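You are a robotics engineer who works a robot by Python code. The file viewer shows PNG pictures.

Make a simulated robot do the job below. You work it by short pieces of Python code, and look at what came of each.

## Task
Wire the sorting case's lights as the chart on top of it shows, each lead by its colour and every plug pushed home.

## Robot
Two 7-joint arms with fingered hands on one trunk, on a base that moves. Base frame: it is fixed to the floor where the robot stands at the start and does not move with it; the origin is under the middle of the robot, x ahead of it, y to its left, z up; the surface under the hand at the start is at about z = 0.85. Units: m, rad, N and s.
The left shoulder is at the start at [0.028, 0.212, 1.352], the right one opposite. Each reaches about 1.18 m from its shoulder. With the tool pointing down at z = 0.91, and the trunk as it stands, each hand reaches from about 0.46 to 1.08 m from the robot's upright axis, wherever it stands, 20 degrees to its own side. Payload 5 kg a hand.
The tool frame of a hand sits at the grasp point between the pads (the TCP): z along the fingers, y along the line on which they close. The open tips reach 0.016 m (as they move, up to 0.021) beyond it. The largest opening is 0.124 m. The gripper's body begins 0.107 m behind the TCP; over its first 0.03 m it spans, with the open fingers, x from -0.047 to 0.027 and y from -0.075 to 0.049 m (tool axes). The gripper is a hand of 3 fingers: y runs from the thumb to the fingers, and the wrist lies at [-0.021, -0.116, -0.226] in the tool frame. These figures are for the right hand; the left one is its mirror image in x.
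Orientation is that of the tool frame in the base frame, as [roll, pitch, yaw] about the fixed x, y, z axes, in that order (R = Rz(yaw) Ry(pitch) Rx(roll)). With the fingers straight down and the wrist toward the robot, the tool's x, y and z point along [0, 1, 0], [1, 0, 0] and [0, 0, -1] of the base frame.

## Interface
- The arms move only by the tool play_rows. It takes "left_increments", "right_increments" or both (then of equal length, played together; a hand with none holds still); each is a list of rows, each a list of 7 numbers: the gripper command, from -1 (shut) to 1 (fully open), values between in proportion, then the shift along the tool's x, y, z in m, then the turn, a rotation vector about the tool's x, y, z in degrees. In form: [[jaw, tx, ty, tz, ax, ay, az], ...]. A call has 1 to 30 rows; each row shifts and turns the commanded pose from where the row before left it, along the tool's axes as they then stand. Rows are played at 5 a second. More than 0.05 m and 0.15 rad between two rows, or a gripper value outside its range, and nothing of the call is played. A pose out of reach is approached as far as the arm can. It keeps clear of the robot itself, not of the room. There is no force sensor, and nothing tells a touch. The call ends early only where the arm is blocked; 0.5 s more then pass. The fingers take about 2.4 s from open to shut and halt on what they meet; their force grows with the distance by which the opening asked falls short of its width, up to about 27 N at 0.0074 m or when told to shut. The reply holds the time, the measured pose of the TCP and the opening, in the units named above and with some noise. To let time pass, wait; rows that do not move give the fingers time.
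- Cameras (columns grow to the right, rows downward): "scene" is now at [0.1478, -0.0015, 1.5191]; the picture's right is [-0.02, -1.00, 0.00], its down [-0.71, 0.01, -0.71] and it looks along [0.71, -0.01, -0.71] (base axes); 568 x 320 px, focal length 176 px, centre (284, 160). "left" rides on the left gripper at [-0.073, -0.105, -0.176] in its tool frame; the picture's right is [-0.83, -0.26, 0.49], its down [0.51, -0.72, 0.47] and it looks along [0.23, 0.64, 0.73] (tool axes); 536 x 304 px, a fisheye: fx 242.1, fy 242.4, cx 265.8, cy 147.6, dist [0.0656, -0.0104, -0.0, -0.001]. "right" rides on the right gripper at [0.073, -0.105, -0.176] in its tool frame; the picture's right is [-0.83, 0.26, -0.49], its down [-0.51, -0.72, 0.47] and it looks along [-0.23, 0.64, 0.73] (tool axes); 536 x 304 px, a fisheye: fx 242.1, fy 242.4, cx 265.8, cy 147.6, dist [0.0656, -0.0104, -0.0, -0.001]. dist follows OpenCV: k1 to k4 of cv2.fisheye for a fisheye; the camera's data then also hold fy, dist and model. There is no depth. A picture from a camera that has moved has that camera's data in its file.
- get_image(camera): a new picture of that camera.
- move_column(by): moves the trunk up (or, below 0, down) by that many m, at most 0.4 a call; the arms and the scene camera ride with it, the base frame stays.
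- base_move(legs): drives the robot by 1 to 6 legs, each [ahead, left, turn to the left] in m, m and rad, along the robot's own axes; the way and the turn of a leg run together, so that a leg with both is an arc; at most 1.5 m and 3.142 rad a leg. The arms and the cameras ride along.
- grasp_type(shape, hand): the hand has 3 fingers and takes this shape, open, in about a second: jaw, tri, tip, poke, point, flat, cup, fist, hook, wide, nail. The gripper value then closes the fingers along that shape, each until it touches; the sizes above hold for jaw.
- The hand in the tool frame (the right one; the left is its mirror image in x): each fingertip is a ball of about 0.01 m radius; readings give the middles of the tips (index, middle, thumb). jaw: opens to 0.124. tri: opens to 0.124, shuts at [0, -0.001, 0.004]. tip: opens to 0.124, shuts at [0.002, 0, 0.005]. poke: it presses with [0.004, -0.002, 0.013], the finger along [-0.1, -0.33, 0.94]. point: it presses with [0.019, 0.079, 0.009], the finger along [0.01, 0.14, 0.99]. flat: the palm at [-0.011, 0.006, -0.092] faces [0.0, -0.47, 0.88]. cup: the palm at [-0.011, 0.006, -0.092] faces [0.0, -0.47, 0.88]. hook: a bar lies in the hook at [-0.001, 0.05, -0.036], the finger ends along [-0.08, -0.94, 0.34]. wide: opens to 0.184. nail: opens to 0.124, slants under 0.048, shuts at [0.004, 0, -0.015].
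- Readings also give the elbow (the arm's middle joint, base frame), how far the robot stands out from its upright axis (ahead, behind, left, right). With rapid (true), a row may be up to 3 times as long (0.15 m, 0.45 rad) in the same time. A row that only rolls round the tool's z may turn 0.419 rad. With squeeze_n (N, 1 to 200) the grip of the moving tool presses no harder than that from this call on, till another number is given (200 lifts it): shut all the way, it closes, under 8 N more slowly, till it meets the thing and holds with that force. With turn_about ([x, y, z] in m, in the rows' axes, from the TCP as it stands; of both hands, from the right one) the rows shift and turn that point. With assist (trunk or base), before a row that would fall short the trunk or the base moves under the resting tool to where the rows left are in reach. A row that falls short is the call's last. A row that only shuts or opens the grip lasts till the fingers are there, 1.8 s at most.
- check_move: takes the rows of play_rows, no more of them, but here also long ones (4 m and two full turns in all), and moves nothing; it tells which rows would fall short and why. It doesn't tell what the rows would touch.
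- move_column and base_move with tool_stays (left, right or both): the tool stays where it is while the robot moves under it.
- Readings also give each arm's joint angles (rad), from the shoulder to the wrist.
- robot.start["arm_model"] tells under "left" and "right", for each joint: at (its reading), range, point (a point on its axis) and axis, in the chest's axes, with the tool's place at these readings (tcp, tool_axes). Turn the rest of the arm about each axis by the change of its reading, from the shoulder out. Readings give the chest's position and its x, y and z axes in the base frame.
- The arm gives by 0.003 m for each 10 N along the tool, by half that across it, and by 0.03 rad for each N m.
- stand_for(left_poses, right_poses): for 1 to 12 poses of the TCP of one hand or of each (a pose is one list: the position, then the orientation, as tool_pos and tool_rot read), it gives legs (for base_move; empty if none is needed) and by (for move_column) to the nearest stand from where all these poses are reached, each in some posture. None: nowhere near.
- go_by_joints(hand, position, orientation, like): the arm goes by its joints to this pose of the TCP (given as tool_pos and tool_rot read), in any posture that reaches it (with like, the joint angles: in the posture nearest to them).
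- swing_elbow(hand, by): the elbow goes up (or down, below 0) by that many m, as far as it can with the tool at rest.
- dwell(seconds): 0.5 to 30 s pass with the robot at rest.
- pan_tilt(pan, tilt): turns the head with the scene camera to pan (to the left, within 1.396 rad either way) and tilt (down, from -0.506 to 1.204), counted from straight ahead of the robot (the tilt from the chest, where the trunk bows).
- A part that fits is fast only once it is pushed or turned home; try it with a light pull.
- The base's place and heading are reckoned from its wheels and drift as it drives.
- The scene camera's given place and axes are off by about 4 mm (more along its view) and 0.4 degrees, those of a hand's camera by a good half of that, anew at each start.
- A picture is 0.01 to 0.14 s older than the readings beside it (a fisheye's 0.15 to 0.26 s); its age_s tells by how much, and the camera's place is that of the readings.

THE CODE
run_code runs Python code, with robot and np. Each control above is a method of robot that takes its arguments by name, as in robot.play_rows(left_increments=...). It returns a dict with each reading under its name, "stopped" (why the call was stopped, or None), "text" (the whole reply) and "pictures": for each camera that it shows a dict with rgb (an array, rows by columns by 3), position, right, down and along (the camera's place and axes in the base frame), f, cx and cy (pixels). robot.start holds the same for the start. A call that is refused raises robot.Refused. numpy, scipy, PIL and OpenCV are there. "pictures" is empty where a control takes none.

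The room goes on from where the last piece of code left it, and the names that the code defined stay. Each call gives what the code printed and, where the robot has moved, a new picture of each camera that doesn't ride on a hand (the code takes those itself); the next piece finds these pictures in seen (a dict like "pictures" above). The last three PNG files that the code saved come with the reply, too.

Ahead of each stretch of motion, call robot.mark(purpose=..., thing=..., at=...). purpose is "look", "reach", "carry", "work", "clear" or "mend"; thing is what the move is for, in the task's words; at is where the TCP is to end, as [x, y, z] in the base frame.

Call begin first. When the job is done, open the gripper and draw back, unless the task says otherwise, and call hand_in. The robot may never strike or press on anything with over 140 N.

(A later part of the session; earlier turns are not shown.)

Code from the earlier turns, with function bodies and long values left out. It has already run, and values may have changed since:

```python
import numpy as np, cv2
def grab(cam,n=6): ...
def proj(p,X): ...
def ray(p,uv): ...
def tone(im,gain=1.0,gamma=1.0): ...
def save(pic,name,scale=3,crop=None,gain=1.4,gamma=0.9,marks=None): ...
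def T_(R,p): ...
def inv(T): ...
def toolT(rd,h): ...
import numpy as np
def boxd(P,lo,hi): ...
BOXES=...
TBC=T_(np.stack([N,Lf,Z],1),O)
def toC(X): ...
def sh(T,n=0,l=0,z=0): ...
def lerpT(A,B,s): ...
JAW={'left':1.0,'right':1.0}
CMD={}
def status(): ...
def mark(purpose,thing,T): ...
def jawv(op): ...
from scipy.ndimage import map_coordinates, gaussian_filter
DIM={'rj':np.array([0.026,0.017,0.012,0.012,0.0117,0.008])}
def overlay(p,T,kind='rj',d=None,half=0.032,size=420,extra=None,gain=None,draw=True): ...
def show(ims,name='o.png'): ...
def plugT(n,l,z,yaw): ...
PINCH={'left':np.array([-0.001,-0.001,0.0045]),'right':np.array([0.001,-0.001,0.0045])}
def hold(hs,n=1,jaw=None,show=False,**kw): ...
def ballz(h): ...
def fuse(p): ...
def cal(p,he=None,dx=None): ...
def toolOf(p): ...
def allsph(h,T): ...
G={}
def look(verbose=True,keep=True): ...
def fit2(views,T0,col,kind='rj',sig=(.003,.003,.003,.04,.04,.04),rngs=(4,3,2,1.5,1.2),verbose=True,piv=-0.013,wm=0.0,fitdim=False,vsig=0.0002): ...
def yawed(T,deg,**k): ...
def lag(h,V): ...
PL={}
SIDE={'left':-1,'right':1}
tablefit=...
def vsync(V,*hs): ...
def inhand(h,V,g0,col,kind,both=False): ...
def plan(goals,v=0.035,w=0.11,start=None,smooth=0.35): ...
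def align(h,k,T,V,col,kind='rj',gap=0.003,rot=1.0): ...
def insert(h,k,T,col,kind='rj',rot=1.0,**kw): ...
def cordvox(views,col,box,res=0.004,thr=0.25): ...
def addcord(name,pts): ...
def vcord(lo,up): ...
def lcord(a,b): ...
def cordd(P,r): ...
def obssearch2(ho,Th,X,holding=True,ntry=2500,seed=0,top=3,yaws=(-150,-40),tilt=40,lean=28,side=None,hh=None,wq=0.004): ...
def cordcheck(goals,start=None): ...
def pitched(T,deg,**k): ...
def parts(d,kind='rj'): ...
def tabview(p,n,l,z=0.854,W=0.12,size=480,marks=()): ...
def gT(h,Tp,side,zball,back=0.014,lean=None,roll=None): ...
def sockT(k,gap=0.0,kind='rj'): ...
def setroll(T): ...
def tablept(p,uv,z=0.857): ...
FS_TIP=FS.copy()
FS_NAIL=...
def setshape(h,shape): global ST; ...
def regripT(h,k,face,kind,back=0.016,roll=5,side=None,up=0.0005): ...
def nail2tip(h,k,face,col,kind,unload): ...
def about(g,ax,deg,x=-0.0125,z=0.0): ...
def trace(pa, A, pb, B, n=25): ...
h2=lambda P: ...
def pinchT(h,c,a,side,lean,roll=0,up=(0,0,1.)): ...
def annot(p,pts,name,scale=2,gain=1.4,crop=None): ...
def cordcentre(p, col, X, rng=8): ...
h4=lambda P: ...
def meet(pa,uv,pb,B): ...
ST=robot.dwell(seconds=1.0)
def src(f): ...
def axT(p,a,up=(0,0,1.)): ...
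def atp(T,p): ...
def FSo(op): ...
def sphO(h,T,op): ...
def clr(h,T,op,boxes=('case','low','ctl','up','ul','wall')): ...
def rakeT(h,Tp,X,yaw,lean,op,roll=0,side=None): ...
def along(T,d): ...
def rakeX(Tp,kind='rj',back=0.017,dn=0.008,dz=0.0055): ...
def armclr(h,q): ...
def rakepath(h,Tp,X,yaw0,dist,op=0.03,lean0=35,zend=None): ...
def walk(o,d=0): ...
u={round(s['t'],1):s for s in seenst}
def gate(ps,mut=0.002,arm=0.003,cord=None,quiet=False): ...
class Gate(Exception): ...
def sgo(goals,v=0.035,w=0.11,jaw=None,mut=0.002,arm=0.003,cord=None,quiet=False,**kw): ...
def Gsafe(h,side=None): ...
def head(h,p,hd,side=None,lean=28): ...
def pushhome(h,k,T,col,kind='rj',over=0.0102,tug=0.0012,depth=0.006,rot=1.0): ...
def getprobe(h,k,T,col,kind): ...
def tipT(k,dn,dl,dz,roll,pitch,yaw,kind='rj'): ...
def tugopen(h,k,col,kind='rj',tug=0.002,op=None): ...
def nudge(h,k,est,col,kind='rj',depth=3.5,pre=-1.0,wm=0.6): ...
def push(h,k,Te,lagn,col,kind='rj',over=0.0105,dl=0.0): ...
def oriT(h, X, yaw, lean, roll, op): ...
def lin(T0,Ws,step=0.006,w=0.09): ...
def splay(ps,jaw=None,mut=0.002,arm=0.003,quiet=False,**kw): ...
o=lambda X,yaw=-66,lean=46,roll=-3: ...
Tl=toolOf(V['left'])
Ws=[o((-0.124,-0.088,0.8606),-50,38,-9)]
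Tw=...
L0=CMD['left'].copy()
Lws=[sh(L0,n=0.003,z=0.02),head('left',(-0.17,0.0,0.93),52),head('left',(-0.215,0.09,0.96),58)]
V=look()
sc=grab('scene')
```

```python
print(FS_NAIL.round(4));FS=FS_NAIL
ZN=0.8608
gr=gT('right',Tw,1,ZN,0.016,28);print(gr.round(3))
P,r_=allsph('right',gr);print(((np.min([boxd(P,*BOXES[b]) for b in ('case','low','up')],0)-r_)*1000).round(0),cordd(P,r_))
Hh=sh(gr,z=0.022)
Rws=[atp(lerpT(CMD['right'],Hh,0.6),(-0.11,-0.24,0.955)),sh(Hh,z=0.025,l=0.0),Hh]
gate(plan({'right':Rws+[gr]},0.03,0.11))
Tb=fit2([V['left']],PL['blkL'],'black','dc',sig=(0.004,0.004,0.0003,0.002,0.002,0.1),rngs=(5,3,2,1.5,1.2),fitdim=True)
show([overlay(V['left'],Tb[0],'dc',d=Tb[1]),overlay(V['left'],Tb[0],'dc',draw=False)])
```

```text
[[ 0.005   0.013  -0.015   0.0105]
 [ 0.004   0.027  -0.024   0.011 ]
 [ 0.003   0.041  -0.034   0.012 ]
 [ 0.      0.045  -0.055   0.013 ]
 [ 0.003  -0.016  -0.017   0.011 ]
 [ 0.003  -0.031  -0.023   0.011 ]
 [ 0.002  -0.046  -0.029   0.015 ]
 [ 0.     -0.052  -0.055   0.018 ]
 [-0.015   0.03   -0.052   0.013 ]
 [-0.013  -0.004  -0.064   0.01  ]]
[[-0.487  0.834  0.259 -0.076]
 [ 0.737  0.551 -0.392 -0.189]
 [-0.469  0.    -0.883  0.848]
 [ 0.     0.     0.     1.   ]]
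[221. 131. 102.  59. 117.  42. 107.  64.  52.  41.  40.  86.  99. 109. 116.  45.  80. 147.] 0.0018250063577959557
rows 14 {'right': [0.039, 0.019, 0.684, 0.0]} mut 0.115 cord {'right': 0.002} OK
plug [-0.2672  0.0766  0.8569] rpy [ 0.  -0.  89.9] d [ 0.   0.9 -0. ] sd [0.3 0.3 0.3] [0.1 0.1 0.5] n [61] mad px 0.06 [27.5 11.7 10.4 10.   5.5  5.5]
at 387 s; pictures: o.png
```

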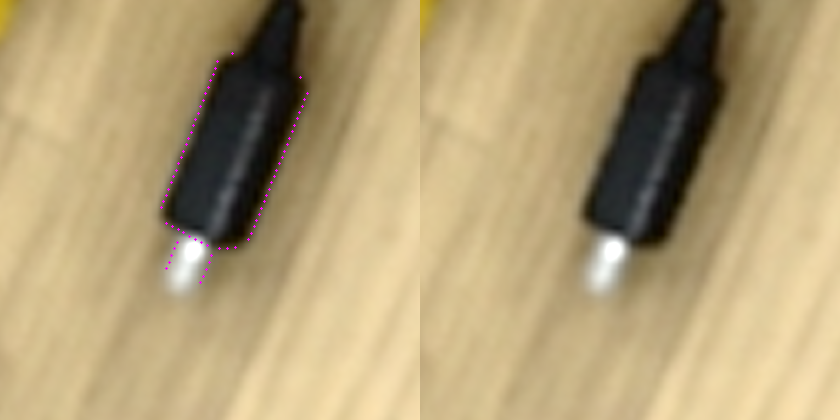

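```python
DIM['dc']=np.array([0.0275,0.011,0.011,0.010,0.0055,0.0055]);PL['blkL']=Tb[0]
def nailT(h,Tp,back=0.016,dyaw=0,z=ZN,lean=28):
    T=gT(h,Tp,SIDE[h],z,back,lean);c=(T@np.r_[PINCH[h],1])[:3]
    T=yawed(T,dyaw);T[:3,3]+=c-(T@np.r_[PINCH[h],1])[:3];return T
gr=nailT('right',Tw,0.016,-10)
Hh=sh(gr,z=0.02)
Rws=[atp(lerpT(CMD['right'],Hh,0.6),(-0.115,-0.23,0.95)),sh(Hh,z=0.025,l=0.003),Hh]
mark('reach','the white lead',gr)
sgo({'right':Rws},v=0.025,jaw={'right':jawv(0.028)})
V=look();vsync(V,'right');status()
Tw2=tablefit('right',V,Tw,'white','hd')
show([overlay(V['right'],Tw2,'hd',half=0.04)]);save(V['right'],'r.png',scale=2)
```

```text
rows 15 {'right': [0.039, 0.037, 0.665, 0.0]} mut 0.093 cord {'right': 0.018} OK
left Aout Bin SUP Dout Ein Ao Do Bi Ei ctl1 tSCAN | dropped  [ 0.3  0.5 -1.   0.4  0.4 -0.3] e 0.8
right Bin cEin Bi E C | dropped  [ 0.7  0.2 -0.7 -0.   0.3  0.1] e 0.9
sync right [0.9 0.6 0.2] [ 0.15  0.1  -0.17]; 
t 389.8
 left at [-0.2162  0.0902  0.9591] off [ 1.  -0.1  0.3] mm [-0.1  0.   0. ] deg open 0.1190 clr 0.236/0.130 q [ 1.47  0.54 -1.64  2.08  0.42 -1.6   0.98] tips [[0.0, 71.3, 3.0], [-0.1, -71.5, 2.4]]
 right at [-0.0758 -0.1891  0.8676] off [ 1.4  0.  -1. ] mm [-0. -0.  0.] deg open 0.0283 clr 0.092/0.034 q [ 0.66  0.39 -0.38  1.67  0.2  -1.2  -0.27] tips [[4.0, 24.1, -14.5], [2.8, -25.4, -16.4]]
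plug [-0.0755 -0.1938  0.8569] rpy [ -0.   -0.  -57.6] d [-0.4 -1.4  0.1] sd [0.4 0.3 0.2] [0.1 0.1 0.6] n [52] mad px 0.27
at 390 s; pictures: scene, o.png, r.png
```

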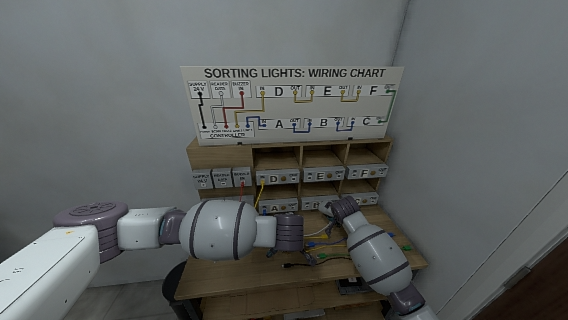

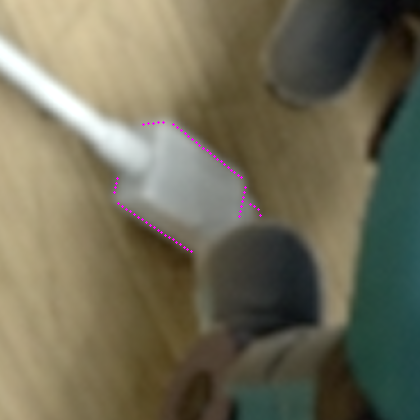

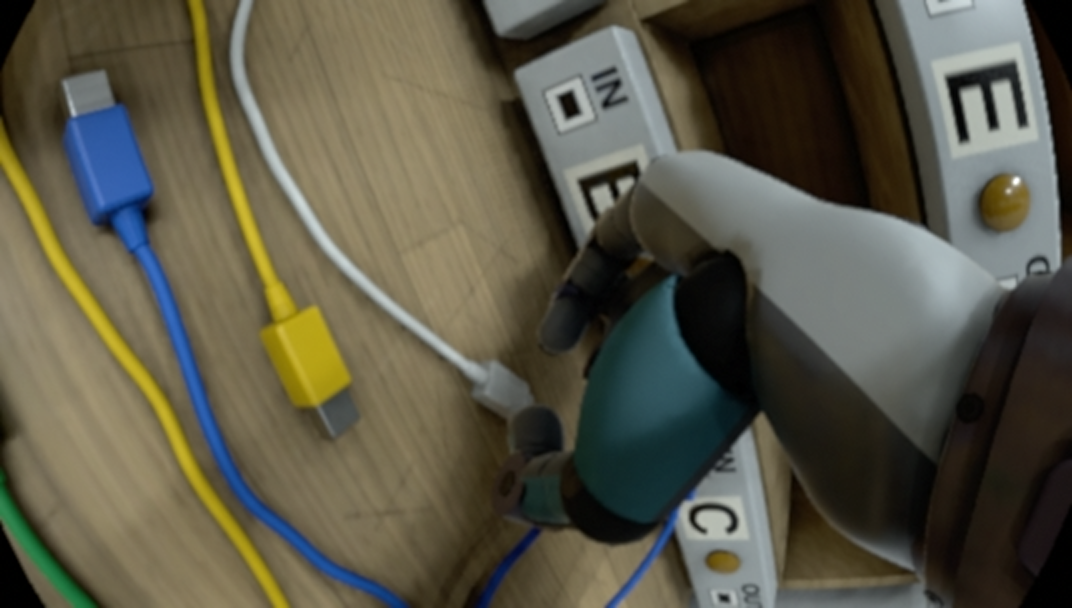

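```python
gr=nailT('right',Tw2,0.016,-8)
splay({'right':lin(CMD['right'],[sh(gr,z=0.008),gr],step=[0.006,0.003])},quiet=True)
print(ballz('right'))
hold(['right'],1,jaw={'right':-1},squeeze_n=5)
status()
V=look(verbose=False)
g0=inv(toolOf(V['right']))@Tw2
gR=fit2([V['right']],Tw2,'white','hd',sig=(0.002,0.002,0.001,0.05,0.05,0.15),rngs=(4,3,2,1.5,1.2));print((inv(toolOf(V['right']))@gR).round(3))
show([overlay(V['right'],gR,'hd',half=0.035),overlay(V['right'],gR,'hd',half=0.035,draw=False)])
```

```text
[0.8605 0.8628]
t 392.6
 left at [-0.2164  0.09    0.9589] off [ 0.8 -0.3  0.1] mm [-0.1  0.   0. ] deg open 0.1190 clr 0.235/0.130 q [ 1.47  0.54 -1.64  2.08  0.42 -1.6   0.98] tips [[0.0, 71.3, 3.0], [-0.1, -71.5, 2.4]]
 right at [-0.078  -0.1895  0.8499] off [1.3 0.6 1.4] mm [0.2 0.3 0.4] deg open 0.0136 clr 0.081/0.021 q [ 0.64  0.4  -0.39  1.65  0.2  -1.16 -0.28] tips [[6.1, 14.6, -15.1], [2.8, -19.1, -16.9]]
plug [-0.0781 -0.1937  0.8568] rpy [ -0.7   0.4 -59.5] d [-1.5 -1.7  0. ] sd [0.9 0.6 0.7] [1.8 1.  0.9] n [36] mad px 0.14 
[[-0.876  0.106 -0.471 -0.007]
 [ 0.114  0.993  0.012 -0.   ]
 [ 0.469 -0.043 -0.882 -0.004]
 [ 0.     0.     0.     1.   ]]
at 393 s; pictures: scene, o.png
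```

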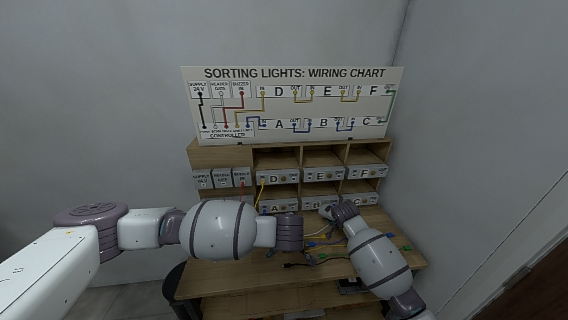

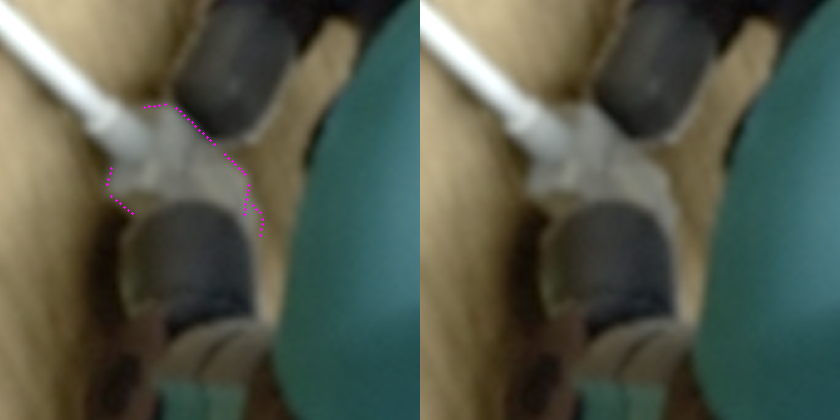

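```python
G['right']=inv(toolOf(V['right']))@gR
mark('carry','the white lead',T_(np.eye(3),(-0.28,-0.25,0.93)))
R0=CMD['right'].copy()
splay({'right':lin(R0,[sh(R0,z=0.008,l=0.002,n=-0.002)],step=0.008)},quiet=True)
splay({'right':lin(CMD['right'],[sh(R0,z=0.024,l=0.008,n=-0.006)],step=0.008)},quiet=True,squeeze_n=10)
V=look(verbose=False);status()
gR=inhand('right',V,G['right'],'white','hd');G['right']=gR
show([overlay(V['right'],toolOf(V['right'])@gR,'hd',half=0.035),tabview(V['left'],-0.07,0.08,0.8564,W=0.2,size=420)])
```

```text
t 394.8
 left at [-0.2163  0.0902  0.959 ] off [ 0.9 -0.1  0.2] mm [-0.1  0.   0. ] deg open 0.1190 clr 0.235/0.130 q [ 1.47  0.54 -1.64  2.08  0.42 -1.6   0.98] tips [[0.0, 71.3, 3.0], [-0.1, -71.5, 2.4]]
 right at [-0.0843 -0.1823  0.8739] off [ 1.  -0.2  1.4] mm [0.2 0.1 0.2] deg open 0.0001 clr 0.097/0.042 q [ 0.65  0.4  -0.38  1.7   0.2  -1.22 -0.27] tips [[6.1, 6.7, -14.1], [3.3, -11.6, -16.7]]
right in hand vs expected [ 0.5 -0.2 -0. ] [0. 0. 0.] open 0.0001
at 395 s; pictures: scene, o.png
```

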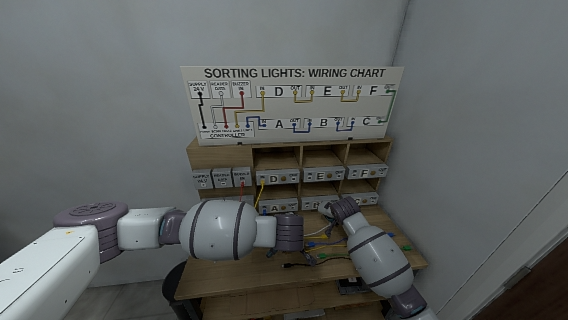

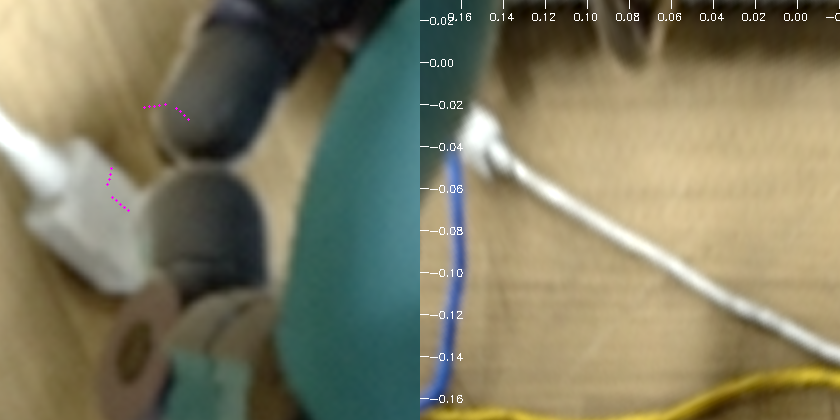

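```python
Tw3=fit2([V['right']],Tw2,'white','hd',sig=(0.005,0.005,0.0002,0.002,0.002,0.15),rngs=(7,5,3,2,1.5,1.2))
show([overlay(V['right'],Tw3,'hd',half=0.035),overlay(V['left'],Tw3,'hd',half=0.035)])
for t in (154.0,159.4,170.6,184.0,203.1,206.0):
    s=u[t]
    for h in ('left','right'):
        if s[h+'_shape']=='nail':
            Tt=toolT(s,h);Tt=inv(TBC)@Tt if Tt[0,3]>0.3 else Tt
            print(t,h,s[h+'_opening'],(np.array(s[h+'_fingertips'])[[0,2]]@Tt[:3,:3].T+Tt[:3,3])[:,2].round(4),Tt[2,:3].round(3))
```

```text
plug [-0.0814 -0.1948  0.8569] rpy [ -0.    0.  -63.8] d [-2.3 -4.1  0.1] sd [0.5 0.3 0.2] [0.1 0.1 0.6] n [41] mad px 0.20 
154.0 left 0.0088 [0.8601 0.8625] [ 0.471  0.001 -0.882]
154.0 right 0.0248 [0.9105 0.9135] [-0.467  0.003 -0.884]
159.4 left 0.0074 [0.8825 0.885 ] [ 0.472 -0.004 -0.881]
159.4 right 0.0248 [0.9006 0.9035] [-0.473  0.003 -0.881]
170.6 left 0.0057 [0.8999 0.9028] [ 0.447  0.006 -0.895]
170.6 right 0.0101 [0.9775 0.9696] [-0.363  0.355 -0.862]
184.0 right 0.0108 [0.9779 0.9707] [-0.363  0.353 -0.862]
203.1 right 0.0095 [1.0444 1.0466] [-0.456  0.018 -0.89 ]
206.0 right 0.0052 [1.0599 1.0623] [-0.456  0.018 -0.89 ]
at 395 s; pictures: o.png
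```

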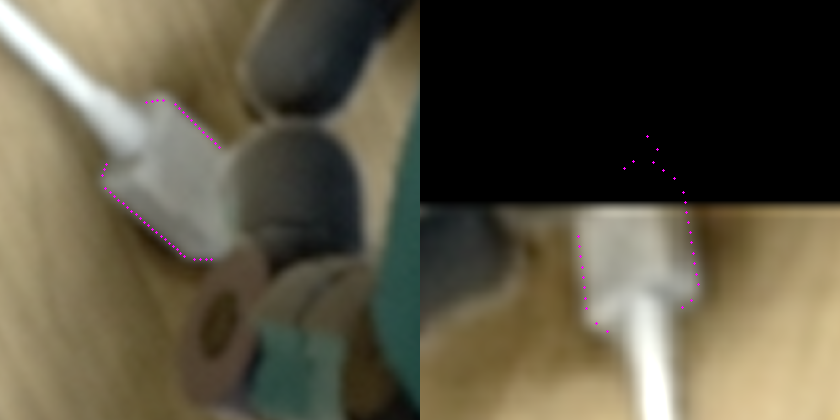

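```python
def nailT(h,Tp,back=0.016,dyaw=0,z=ZN,lean=28,roll=0):
    T=gT(h,Tp,SIDE[h],z,back,lean,roll);c=(T@np.r_[PINCH[h],1])[:3]
    T=yawed(T,dyaw);T[:3,3]+=c-(T@np.r_[PINCH[h],1])[:3];return T
tp=np.array([[0.006,0.015,-0.015],[0.0028,-0.019,-0.0169]])
for ro in (0,5,-5):
    T=nailT('right',Tw3,0.016,-3,0.8596,28,ro);print(ro,(tp@T[:3,:3].T+T[:3,3])[:,2].round(4),cordd(*allsph('right',T)))
```

```text
0 [0.8577 0.8609] 0.009190864669802463
5 [0.859  0.8592] 0.008847486260709303
-5 [0.8564 0.8625] 0.01018606235889272
at 395 s; pictures: none, as the robot has not moved
```

```python
gr=nailT('right',Tw3,0.0155,-3,0.8598,28,5)
mark('mend','the white lead',gr)
splay({'right':lin(CMD['right'],[sh(gr,z=0.021)],step=0.003)},jaw={'right':jawv(0.027)},quiet=True)
hold(['right'],1,jaw={'right':jawv(0.027)})
V=look(verbose=False);vsync(V,'right');status()
Tw4=tablefit('right',V,Tw3,'white','hd')
gr=nailT('right',Tw4,0.0155,-2,0.8598,28,5)
splay({'right':lin(CMD['right'],[sh(gr,z=0.008),gr],step=[0.006,0.003])},quiet=True)
print(ballz('right'))
hold(['right'],1,jaw={'right':-1},squeeze_n=6)
status();print(ballz('right'))
V=look(verbose=False)
gR=fit2([V['right']],Tw4,'white','hd',sig=(0.002,0.002,0.001,0.05,0.05,0.15),rngs=(4,3,2,1.5,1.2));print((inv(toolOf(V['right']))@gR).round(3))
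show([overlay(V['right'],gR,'hd',half=0.035),overlay(V['right'],gR,'hd',half=0.035,draw=False)])
```

```text
sync right [ 0.2  0.3 -0.3] [0.15 0.23 0.39]; 
t 396.5
 left at [-0.2163  0.0902  0.9591] off [ 0.9 -0.1  0.3] mm [-0.1  0.   0. ] deg open 0.1190 clr 0.235/0.130 q [ 1.47  0.54 -1.64  2.08  0.42 -1.6   0.98] tips [[0.0, 71.3, 3.0], [-0.1, -71.5, 2.4]]
 right at [-0.0812 -0.1902  0.8682] off [ 1.3 -0.2 -0. ] mm [ 0.  -0.  -0.1] deg open 0.0267 clr 0.090/0.036 q [ 0.6   0.4  -0.35  1.71  0.18 -1.11 -0.24] tips [[3.3, 23.7, -14.6], [2.7, -24.4, -16.3]]
plug [-0.0817 -0.1944  0.857 ] rpy [ -0.    0.  -64.7] d [-0.5  0.1  0. ] sd [0.4 0.3 0.2] [0.1 0.1 0.7] n [56] mad px 0.17 
[0.8625 0.8612]
t 399.3
 left at [-0.2166  0.0903  0.959 ] off [0.6 0.  0.2] mm [-0.1  0.   0. ] deg open 0.1190 clr 0.236/0.130 q [ 1.47  0.54 -1.64  2.08  0.42 -1.6   0.98] tips [[0.0, 71.3, 3.0], [-0.1, -71.5, 2.4]]
 right at [-0.0826 -0.1881  0.8497] off [0.1 1.7 2.2] mm [ 0.  -0.1 -0.1] deg open 0.0129 clr 0.080/0.018 q [ 0.59  0.4  -0.36  1.69  0.18 -1.08 -0.24] tips [[4.8, 15.1, -13.9], [2.3, -18.1, -17.7]]
[0.861  0.8626]
plug [-0.083 -0.194  0.857] rpy [ -0.8   0.  -63.1] d [-0.9 -1.4  0.1] sd [0.9 0.8 0.7] [1.8 1.  1.2] n [36] mad px 0.09 
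[[-0.878  0.102 -0.468 -0.007]
 [ 0.063  0.993  0.1   -0.002]
 [ 0.475  0.058 -0.878 -0.005]
 [ 0.     0.     0.     1.   ]]
at 399 s; pictures: scene, o.png
```

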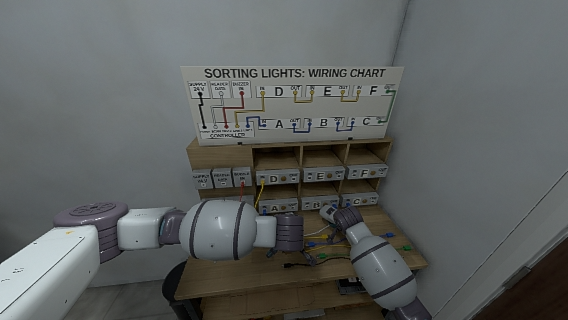

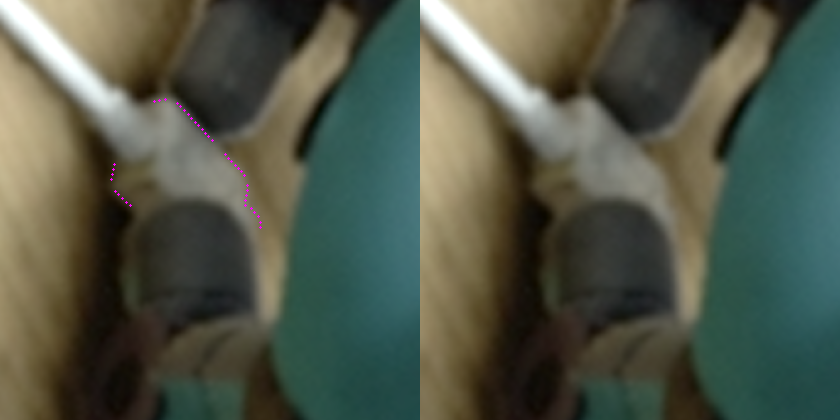

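```python
G['right']=inv(toolOf(V['right']))@gR
R0=CMD['right'].copy()
mark('carry','the white lead',sh(R0,z=0.06))
splay({'right':lin(R0,[sh(R0,z=0.012)],step=0.006)},quiet=True)
V=look(verbose=False);status()
gR=fit2([V['right']],toolOf(V['right'])@G['right'],'white','hd',sig=(0.002,0.002,0.002,0.1,0.1,0.1),rngs=(4,3,2,1.5,1.2));print((inv(toolOf(V['right']))@gR).round(3))
show([overlay(V['right'],gR,'hd',half=0.035),overlay(V['right'],gR,'hd',half=0.035,draw=False)])
```

```text
t 400.4
 left at [-0.2162  0.0902  0.9592] off [ 1.  -0.1  0.4] mm [-0.1  0.   0. ] deg open 0.1190 clr 0.235/0.129 q [ 1.47  0.54 -1.64  2.08  0.42 -1.6   0.98] tips [[0.0, 71.3, 3.0], [-0.1, -71.5, 2.4]]
 right at [-0.0817 -0.1894  0.8599] off [1.1 0.3 0.4] mm [ 0.2 -0.  -0.4] deg open 0.0117 clr 0.085/0.027 q [ 0.6   0.4  -0.36  1.7   0.18 -1.1  -0.24] tips [[5.8, 14.4, -15.3], [3.6, -18.9, -16.1]]
plug [-0.0852 -0.1935  0.8677] rpy [  0.1  -0.8 -61.2] d [-1.6 -1.1  0.4] sd [1.1 0.9 0.9] [2.  1.8 1.9] n [32] mad px 0.08 
[[-0.881  0.121 -0.457 -0.006]
 [ 0.095  0.992  0.079 -0.002]
 [ 0.463  0.026 -0.886 -0.006]
 [ 0.     0.     0.     1.   ]]
at 400 s; pictures: scene, o.png
```

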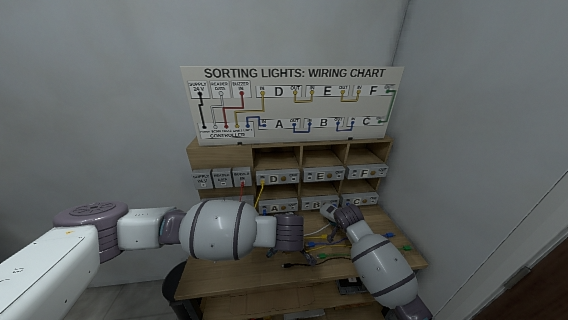

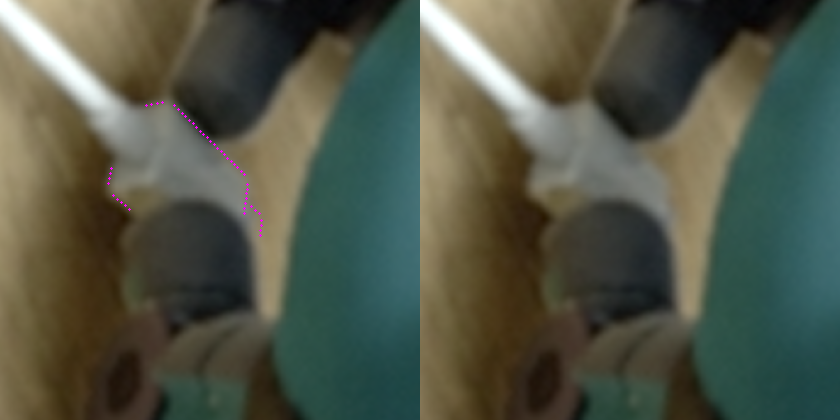

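```python
G['right']=inv(toolOf(V['right']))@gR
R0=CMD['right'].copy()
mark('carry','the white lead',sh(R0,z=0.04))
splay({'right':lin(R0,[sh(R0,z=0.016,l=0.003),sh(R0,z=0.042,l=0.004,n=-0.004)],step=0.007)},quiet=False)
setshape('left','tip')
V=look(verbose=False);status()
gR=fit2([V['right']],toolOf(V['right'])@G['right'],'white','hd',sig=(0.002,0.002,0.002,0.1,0.1,0.1),rngs=(4,3,2,1.5,1.2));print((inv(toolOf(V['right']))@gR).round(3))
show([overlay(V['right'],gR,'hd',half=0.035),overlay(V['right'],gR,'hd',half=0.035,draw=False)])
save(V['left'],'l.png',scale=2);save(V['right'],'r.png',scale=2)
```

```text
rows 8 {'right': [0.085, 0.026, 0.742, 0.0]} mut 0.096 cord {'right': 0.011} OK
t 403.1
 left at [-0.2163  0.0901  0.9591] off [ 0.9 -0.2  0.3] mm [-0.1  0.   0. ] deg open 0.1190 clr 0.235/0.130 q [ 1.47  0.54 -1.64  2.08  0.42 -1.6   0.98] tips [[0.0, 71.3, 3.0], [-0.1, -71.5, 2.4]]
 right at [-0.0874 -0.1866  0.9001] off [-0.6 -0.8 -1.4] mm [ 0.2 -0.  -0.4] deg open 0.0120 clr 0.111/0.055 q [ 0.62  0.42 -0.35  1.77  0.2  -1.18 -0.24] tips [[5.8, 14.4, -15.3], [3.3, -18.4, -16.6]]
plug [-0.0905 -0.1914  0.9108] rpy [ -3.3  -5.5 -65.5] d [ 0.2 -0.2  0.5] sd [1.3 0.9 1. ] [2.6 1.  1.2] n [35] mad px 0.07 
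[[-0.922  0.078 -0.379 -0.007]
 [ 0.027  0.99   0.138 -0.003]
 [ 0.386  0.117 -0.915 -0.007]
 [ 0.     0.     0.     1.   ]]
at 403 s; pictures: scene, o.png, l.png, r.png
```

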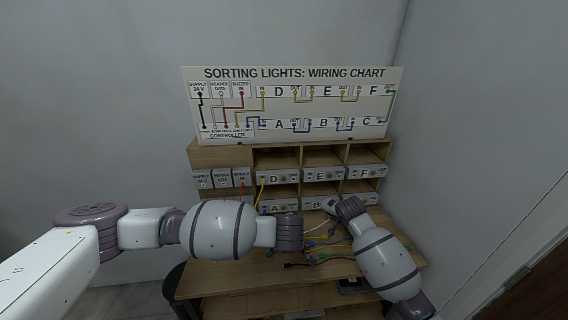

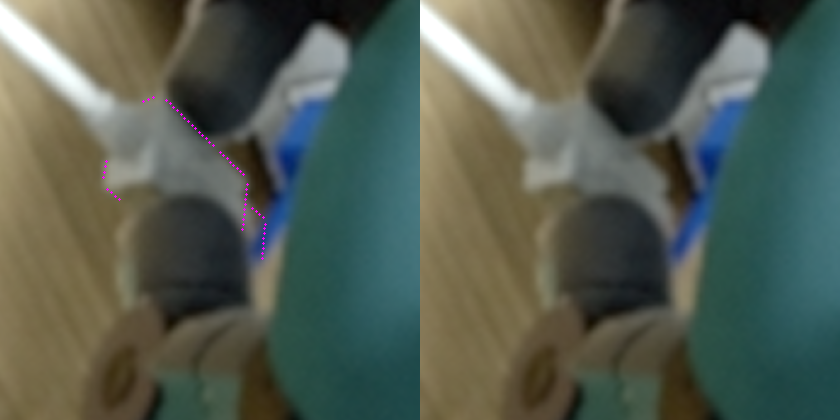

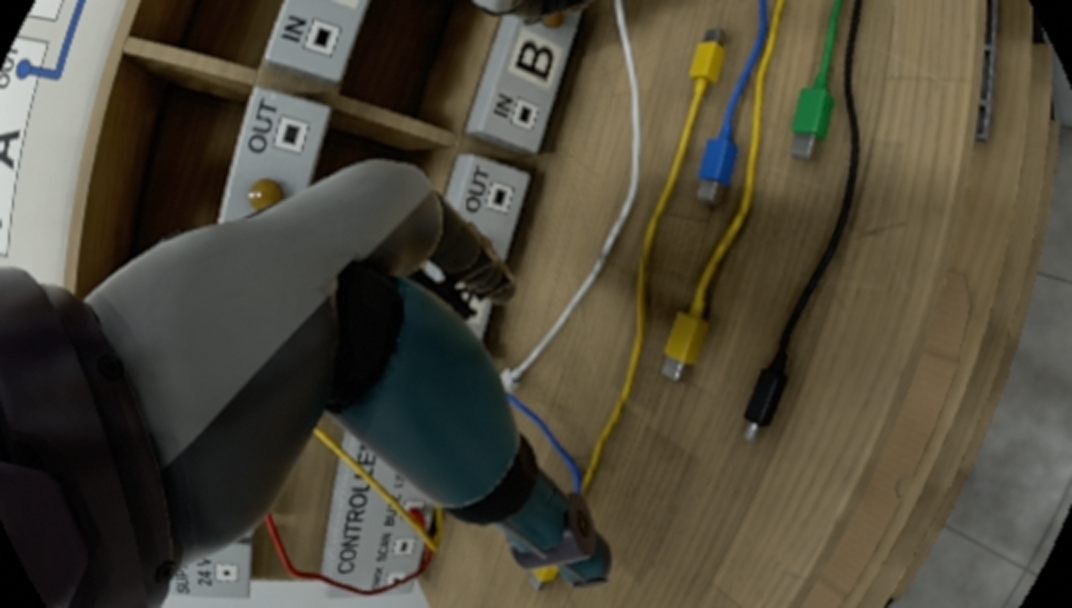

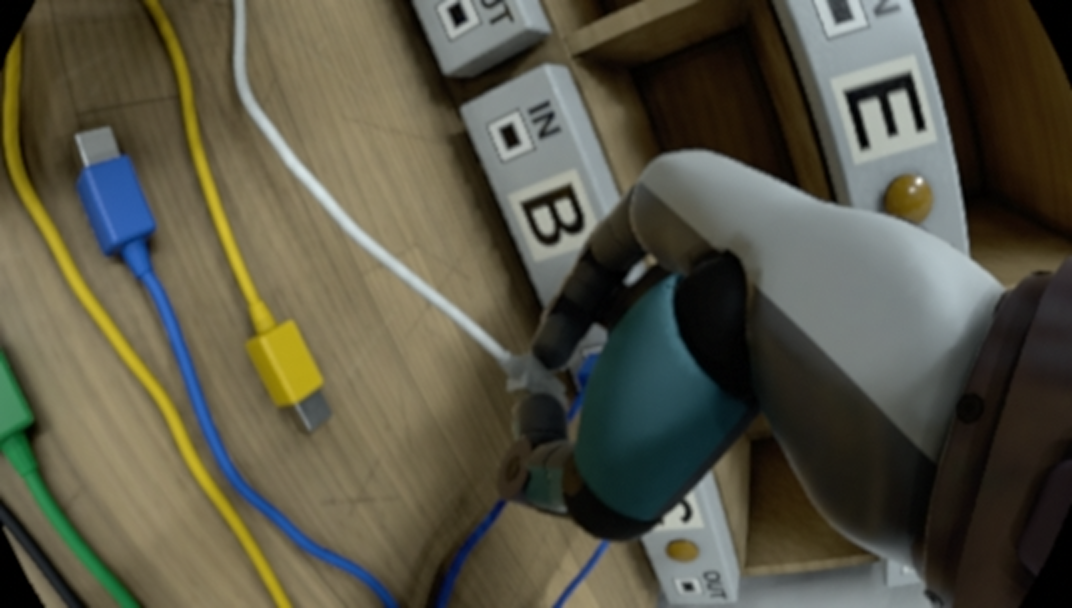

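```python
def refine(p,pts,col,rng=5):
    return np.array(pts,float)
Tp=gR
wc=trace(V['right'],np.array([(503,356),(460,318),(400,271),(345,222),(300,171),(262,122),(243,88),(239,45),(240,2)])/2,V['left'],np.array([(619,2),(628,50),(635,100),(636,150),(632,195),(618,226),(600,262)])/2)
print(wc.round(3))
pl=cal(V['left']);pr=cal(V['right'])
for u_ in [(400,271),(345,222),(300,171),(262,122),(243,88),(239,45)]:
    print(u_,meet(V['right'],np.array(u_)/2,V['left'],np.array([(612,-30),(619,2),(628,50),(635,100),(636,150),(632,195),(618,226),(600,262),(560,318)])/2))
```

```text
length 0.260 miss 0.2 mm
[[-0.089 -0.165  0.895]
 [-0.104 -0.156  0.904]
 [-0.119 -0.146  0.913]
 [-0.134 -0.136  0.922]
 [-0.141 -0.123  0.92 ]
 [-0.133 -0.112  0.905]
 [-0.129 -0.098  0.892]
 [-0.124 -0.083  0.879]
 [-0.125 -0.065  0.872]
 [-0.125 -0.046  0.865]
 [-0.127 -0.027  0.862]
 [-0.122 -0.008  0.859]
 [-0.113  0.01   0.857]
 [-0.103  0.026  0.851]
 [-0.103  0.027  0.851]]
(400, 271) (array([ 0.12912851, -0.1393732 ,  0.66349913]), np.float64(0.03))
(345, 222) (array([-0.11703296, -0.0879335 ,  0.87441686]), np.float64(0.0))
(300, 171) (array([-0.18646522, -0.08122705,  0.94071172]), np.float64(0.0))
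(262, 122) (array([-0.12422206, -0.03829651,  0.86147284]), np.float64(0.05))
(243, 88) (array([-0.21973076, -0.08073715,  0.97505924]), np.float64(0.02))
(239, 45) (array([-0.11850391, -0.00130805,  0.85821895]), np.float64(0.07))
at 403 s; pictures: none, as the robot has not moved
```

```python
sc=grab('scene')
def rayC(p,uv):
    pc=cal(p);d=ray(pc,uv);return toC(pc['position']),TBC[:3,:3].T@np.array(d)
def prC(p,X):
    X=np.atleast_2d(X);return proj(cal(p),X@TBC[:3,:3].T+TBC[:3,3])
def whiteness(p,uv):
    im=p['rgb'].astype(float);f=gaussian_filter(im[...,2]-0.5*im[...,0],0.5)
    return map_coordinates(f,[uv[:,1],uv[:,0]],order=1,cval=-50)
zs=np.arange(0.853,0.925,0.002)
for u_ in [(460,318),(400,271),(345,222),(300,171),(262,122),(243,88),(239,45)]:
    o_,d_=rayC(V['right'],np.array(u_)/2)
    X=o_+d_*((zs-o_[2])/d_[2])[:,None]
    a=whiteness(V['left'],prC(V['left'],X));b=whiteness(sc,prC(sc,X))
    print(u_,'left',X[a.argmax()].round(3),a.max().round(),'scene',X[b.argmax()].round(3),b.max().round(), ' '.join('%d'%(x/8) for x in np.maximum(a,0)))
im=cv2.resize(tone(sc['rgb'][200:270,280:380],1.5,0.9),None,fx=10,fy=10,interpolation=cv2.INTER_CUBIC);show([im])
```

```text
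(460, 318) left [-0.126 -0.134  0.913] 53.0 scene [-0.119 -0.136  0.907] 40.0 4 4 4 4 4 4 5 5 5 5 5 5 5 5 5 5 5 5 5 5 6 6 6 6 6 6 6 6 6 6 6 6 6 6 6 5 5
(400, 271) left [-0.101 -0.115  0.875] 55.0 scene [-0.125 -0.112  0.897] 36.0 5 6 6 6 6 6 6 6 6 6 6 6 6 6 6 6 6 6 6 6 6 6 6 6 6 6 6 6 6 6 5 5 4 4 4 4 3
(345, 222) left [-0.131 -0.089  0.889] 53.0 scene [-0.131 -0.089  0.889] 37.0 5 5 6 6 6 6 6 6 6 6 6 6 6 6 6 6 6 6 6 6 6 6 6 6 6 6 6 6 6 6 6 5 5 5 5 5 5
(300, 171) left [-0.148 -0.07   0.897] 58.0 scene [-0.133 -0.066  0.881] 43.0 5 5 5 5 5 6 6 6 6 6 6 6 6 6 6 6 6 6 6 6 7 7 7 7 6 6 6 6 6 5 5 5 5 6 6 6 6
(262, 122) left [-0.144 -0.048  0.885] 52.0 scene [-0.129 -0.041  0.867] 36.0 3 4 4 5 5 5 5 5 5 6 6 6 6 6 6 6 6 6 6 6 5 5 5 5 4 4 4 5 5 5 5 5 4 4 4 3 3
(243, 88) left [-0.131 -0.026  0.867] 47.0 scene [-0.146 -0.035  0.885] 39.0 1 2 2 3 4 5 5 5 5 5 5 4 4 4 4 3 3 3 3 3 2 2 2 2 2 2 2 2 2 1 1 1 2 2 2 2 2
(239, 45) left [-0.121 -0.003  0.861] 38.0 scene [-0.158 -0.031  0.905] 32.0 2 3 3 4 4 4 3 3 2 1 1 1 0 0 0 0 0 0 0 0 1 1 1 1 1 1 1 1 1 1 1 1 1 1 1 1 1
at 403 s; pictures: o.png
```

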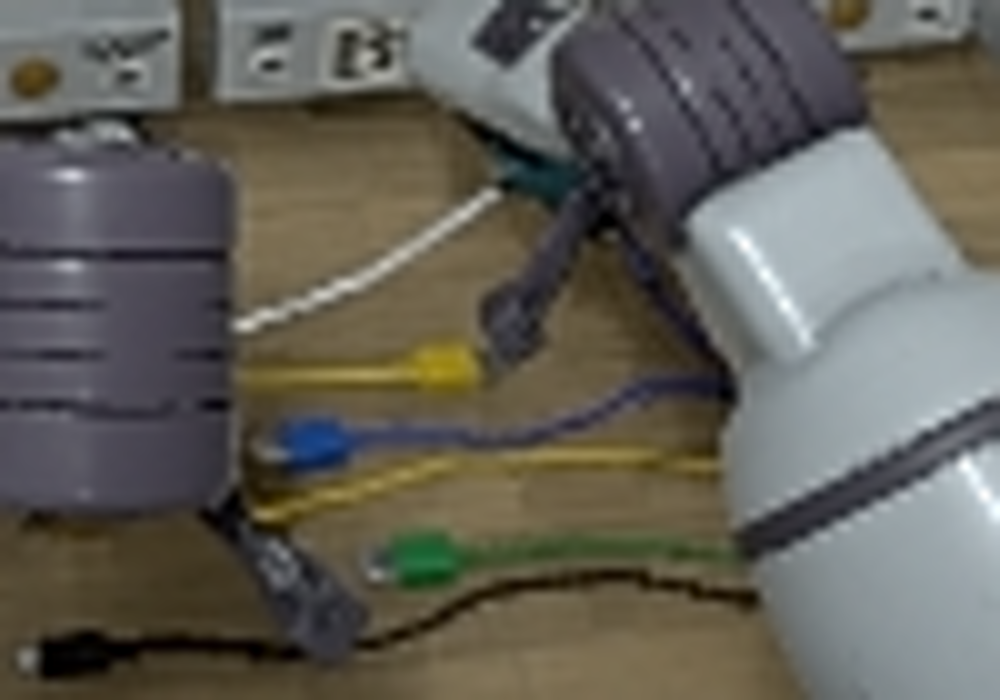

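```python
def pinchO(h,c,yaw,lean,roll=0):
    T=oriT(h,(0,0,0),yaw,lean,roll,0.02);T[:3,3]=np.array(c)-T[:3,:3]@PINCH[h];return T
cw=np.array([-0.131,-0.055,0.873])
FS=FS_TIP
for yaw in (0,-12,-24):
  for lean in (-20,-32):
    T=pinchO('left',cw,yaw,lean);Hh=along(T,0.03)
    Lws=[atp(lerpT(CMD['left'],Hh,0.7),(-0.17,0.03,0.94)),Hh,T]
    print(yaw,lean,end=' ');gate(plan({'left':Lws},0.03,0.11))
```

```text
0 -20 rows 15 {'left': [0.139, 0.049, 0.406, 0.0]} mut -0.006 cord {'left': 0.068} GATE
0 -32 rows 17 {'left': [0.115, 0.045, 0.406, 0.0]} mut 0.033 cord {'left': 0.068} OK
-12 -20 rows 15 {'left': [0.142, 0.049, 0.406, 0.0]} mut 0.015 cord {'left': 0.05} OK
-12 -32 rows 16 {'left': [0.122, 0.045, 0.406, 0.0]} mut 0.055 cord {'left': 0.045} OK
-24 -20 rows 14 {'left': [0.112, 0.049, 0.406, 0.0]} mut 0.036 cord {'left': 0.032} OK
-24 -32 rows 16 {'left': [0.093, 0.045, 0.406, 0.0]} mut 0.076 cord {'left': 0.016} OK
at 403 s; pictures: none, as the robot has not moved
```

```python
Tc_=pinchO('left',cw,-6,-30);Hh=along(Tc_,0.022)
mark('reach','the white lead',Tc_)
sgo({'left':[atp(lerpT(CMD['left'],Hh,0.7),(-0.17,0.03,0.94)),Hh]},v=0.025,jaw={'left':jawv(0.024)})
hold(['left'],1,jaw={'left':jawv(0.024)})
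V=look();vsync(V,'left');sc=grab('scene');status()
save(V['left'],'l.png',scale=2);save(V['right'],'r.png',scale=2)
for u_ in [(345,222),(300,171),(280,146),(262,122)]:
    o_,d_=rayC(V['right'],np.array(u_)/2)
    X=o_+d_*((zs-o_[2])/d_[2])[:,None]
    a=whiteness(V['left'],prC(V['left'],X));b=whiteness(sc,prC(sc,X))
    print(u_,'left',X[a.argmax()].round(3),a.max().round(),'scene',X[b.argmax()].round(3),b.max().round(), ' '.join('%d'%(x/8) for x in np.maximum(a,0)))
```

```text
rows 16 {'left': [0.138, 0.065, 0.406, 0.0]} mut 0.046 cord {'left': 0.058} OK
left Bin Bi | dropped  [ 1.   0.4  0.2 -0.1  0.2  0. ] e 0.4
right Bin Cout cEin cEin Bi E | dropped  [ 0.5 -0.5 -0.3 -0.4  0.5 -0.2] e 1.2
sync left [ 0.4 -1.9  1.2] [ 0.4  -0.22 -0.14]; 
t 406.9
 left at [-0.1281 -0.0419  0.8964] off [ 0.1  1.1 -0.2] mm [ 0.  -0.1  0. ] deg open 0.0214 clr 0.139/0.066 q [ 1.15  0.5  -1.28  1.71  0.52 -0.92  1.47] tips [[-2.8, 21.2, 5.1], [0.1, -23.1, 3.3]]
 right at [-0.0874 -0.1866  0.9   ] off [-0.6 -0.8 -1.5] mm [ 0.2 -0.  -0.4] deg open 0.0108 clr 0.110/0.054 q [ 0.62  0.42 -0.35  1.77  0.2  -1.18 -0.24] tips [[5.2, 14.1, -14.4], [2.0, -18.9, -17.1]]
(345, 222) left [-0.129 -0.089  0.887] 72.0 scene [-0.133 -0.089  0.891] 38.0 1 1 1 1 1 1 1 1 1 1 1 1 1 1 2 5 7 9 7 4 2 1 1 1 1 1 1 1 1 1 1 1 1 1 1 1 1
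(300, 171) left [-0.132 -0.066  0.879] 65.0 scene [-0.14  -0.068  0.889] 30.0 0 0 1 1 1 1 1 1 1 1 2 4 6 8 7 5 2 1 1 1 1 1 1 1 1 1 1 1 1 1 1 1 1 1 1 1 1
(280, 146) left [-0.134 -0.055  0.877] 53.0 scene [-0.137 -0.056  0.881] 36.0 0 0 0 0 0 0 0 1 1 2 4 5 6 5 3 1 0 1 1 1 1 1 1 1 1 1 1 1 1 1 1 1 1 1 1 1 0
(262, 122) left [-0.132 -0.042  0.871] 20.0 scene [-0.151 -0.051  0.893] 30.0 1 0 0 0 0 1 1 1 2 2 2 2 2 1 1 1 1 1 1 2 1 1 1 1 1 1 1 1 1 1 1 1 1 0 0 0 0
at 407 s; pictures: scene, l.png, r.png
```

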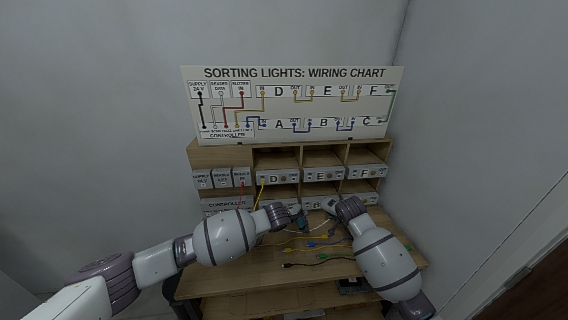

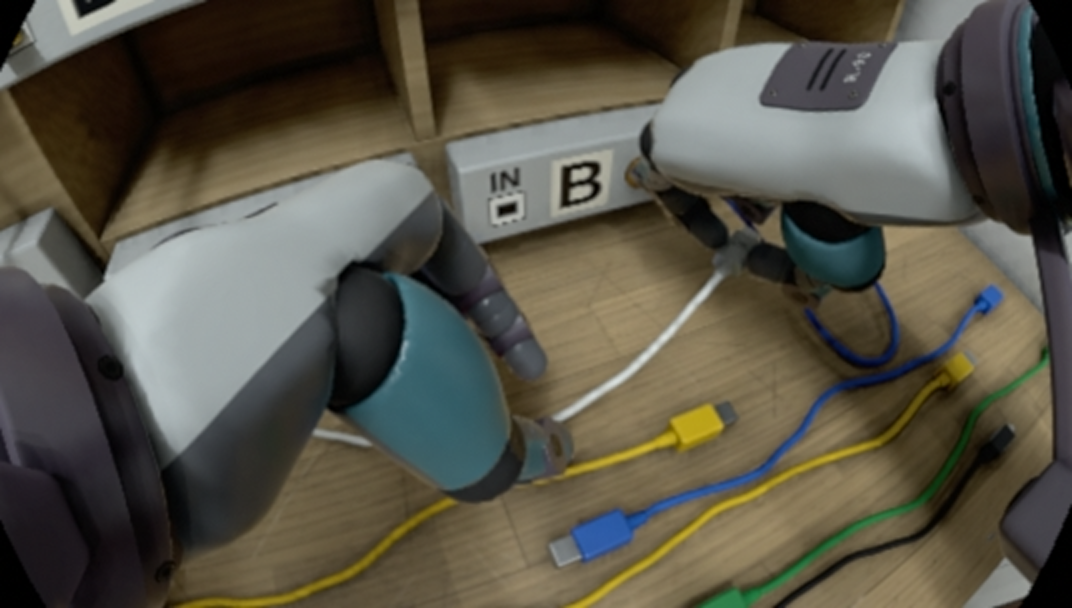

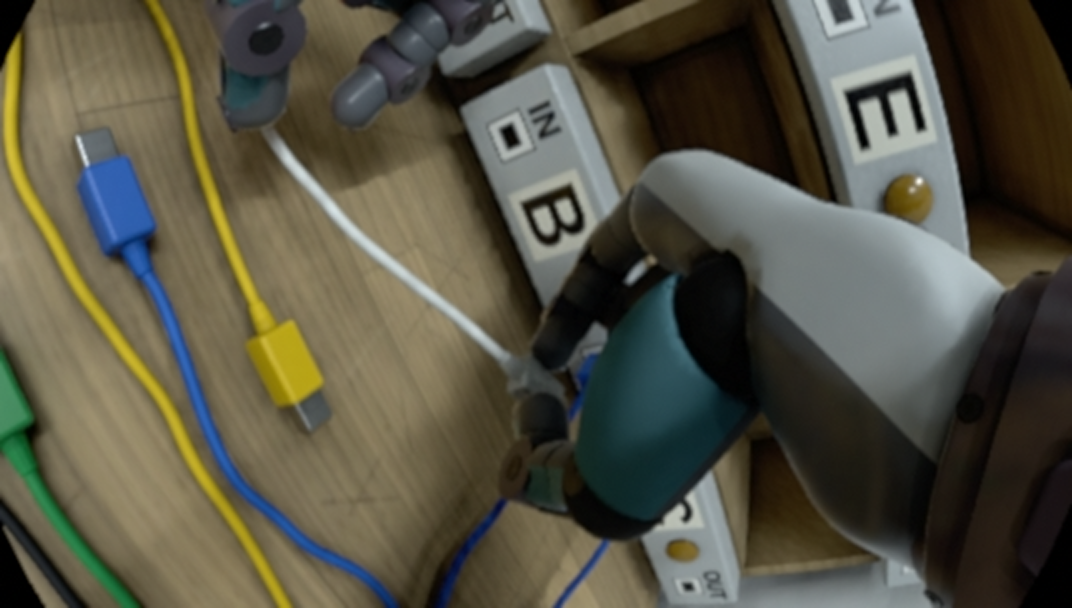

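```python
Tc_=pinchO('left',(-0.1335,-0.055,0.875),-6,-30)
splay({'left':lin(CMD['left'],[Tc_],step=0.006)},quiet=True)
hold(['left'],1,jaw={'left':-1},squeeze_n=11)
V=look(verbose=False,keep=False);status()
X=T_(np.eye(3),(-0.1335,-0.055,0.875))
show([overlay(V['left'],X,half=0.035,draw=False),overlay(V['right'],X,half=0.035,draw=False)])
```

```text
t 409.4
 left at [-0.1312 -0.0513  0.8774] off [ 1.   0.7 -1. ] mm [-0.   0.3  0.1] deg open 0.0000 clr 0.124/0.047 q [ 1.13  0.48 -1.3   1.68  0.48 -0.91  1.49] tips [[-3.9, 10.5, 6.3], [0.1, -10.8, 4.1]]
 right at [-0.0865 -0.1864  0.9019] off [ 0.3 -0.6  0.4] mm [ 0.2 -0.  -0.4] deg open 0.0108 clr 0.110/0.054 q [ 0.62  0.42 -0.35  1.77  0.2  -1.18 -0.24] tips [[5.2, 14.1, -14.4], [2.0, -18.9, -17.1]]
at 410 s; pictures: scene, o.png
```

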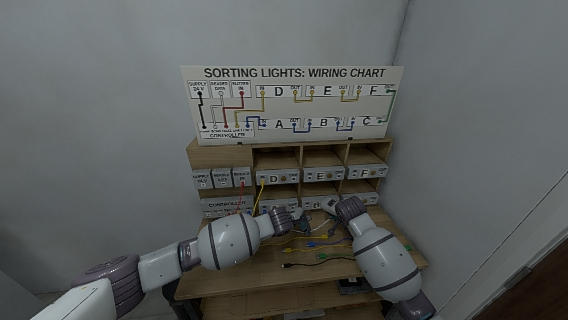

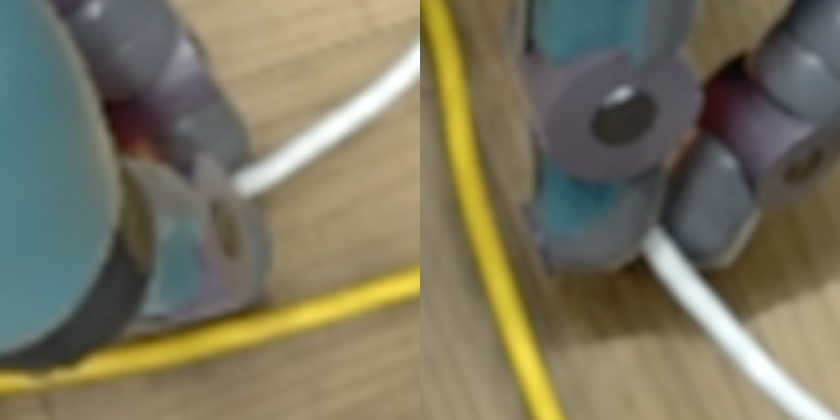

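```python
mark('reach','the white lead',CMD['right'])
setshape('right','tip');robot.dwell(seconds=0.5)
V=look(verbose=False);status()
save(V['left'],'l.png',scale=2);save(V['right'],'r.png',scale=2)
```

```text
t 410.9
 left at [-0.1313 -0.0512  0.8773] off [ 0.9  0.8 -1.1] mm [0.  0.4 0.2] deg open 0.0000 clr 0.124/0.047 q [ 1.13  0.48 -1.3   1.68  0.48 -0.91  1.49] tips [[-4.4, 9.0, 5.7], [0.1, -10.8, 4.1]]
 right at [-0.0864 -0.1865  0.902 ] off [ 0.4 -0.7  0.5] mm [ 0.2 -0.  -0.4] deg open 0.1105 clr 0.110/0.054 q [ 0.62  0.42 -0.35  1.77  0.2  -1.18 -0.24] tips [[-0.3, 66.5, 3.1], [0.5, -70.3, 3.0]]
at 412 s; pictures: scene, l.png, r.png
```

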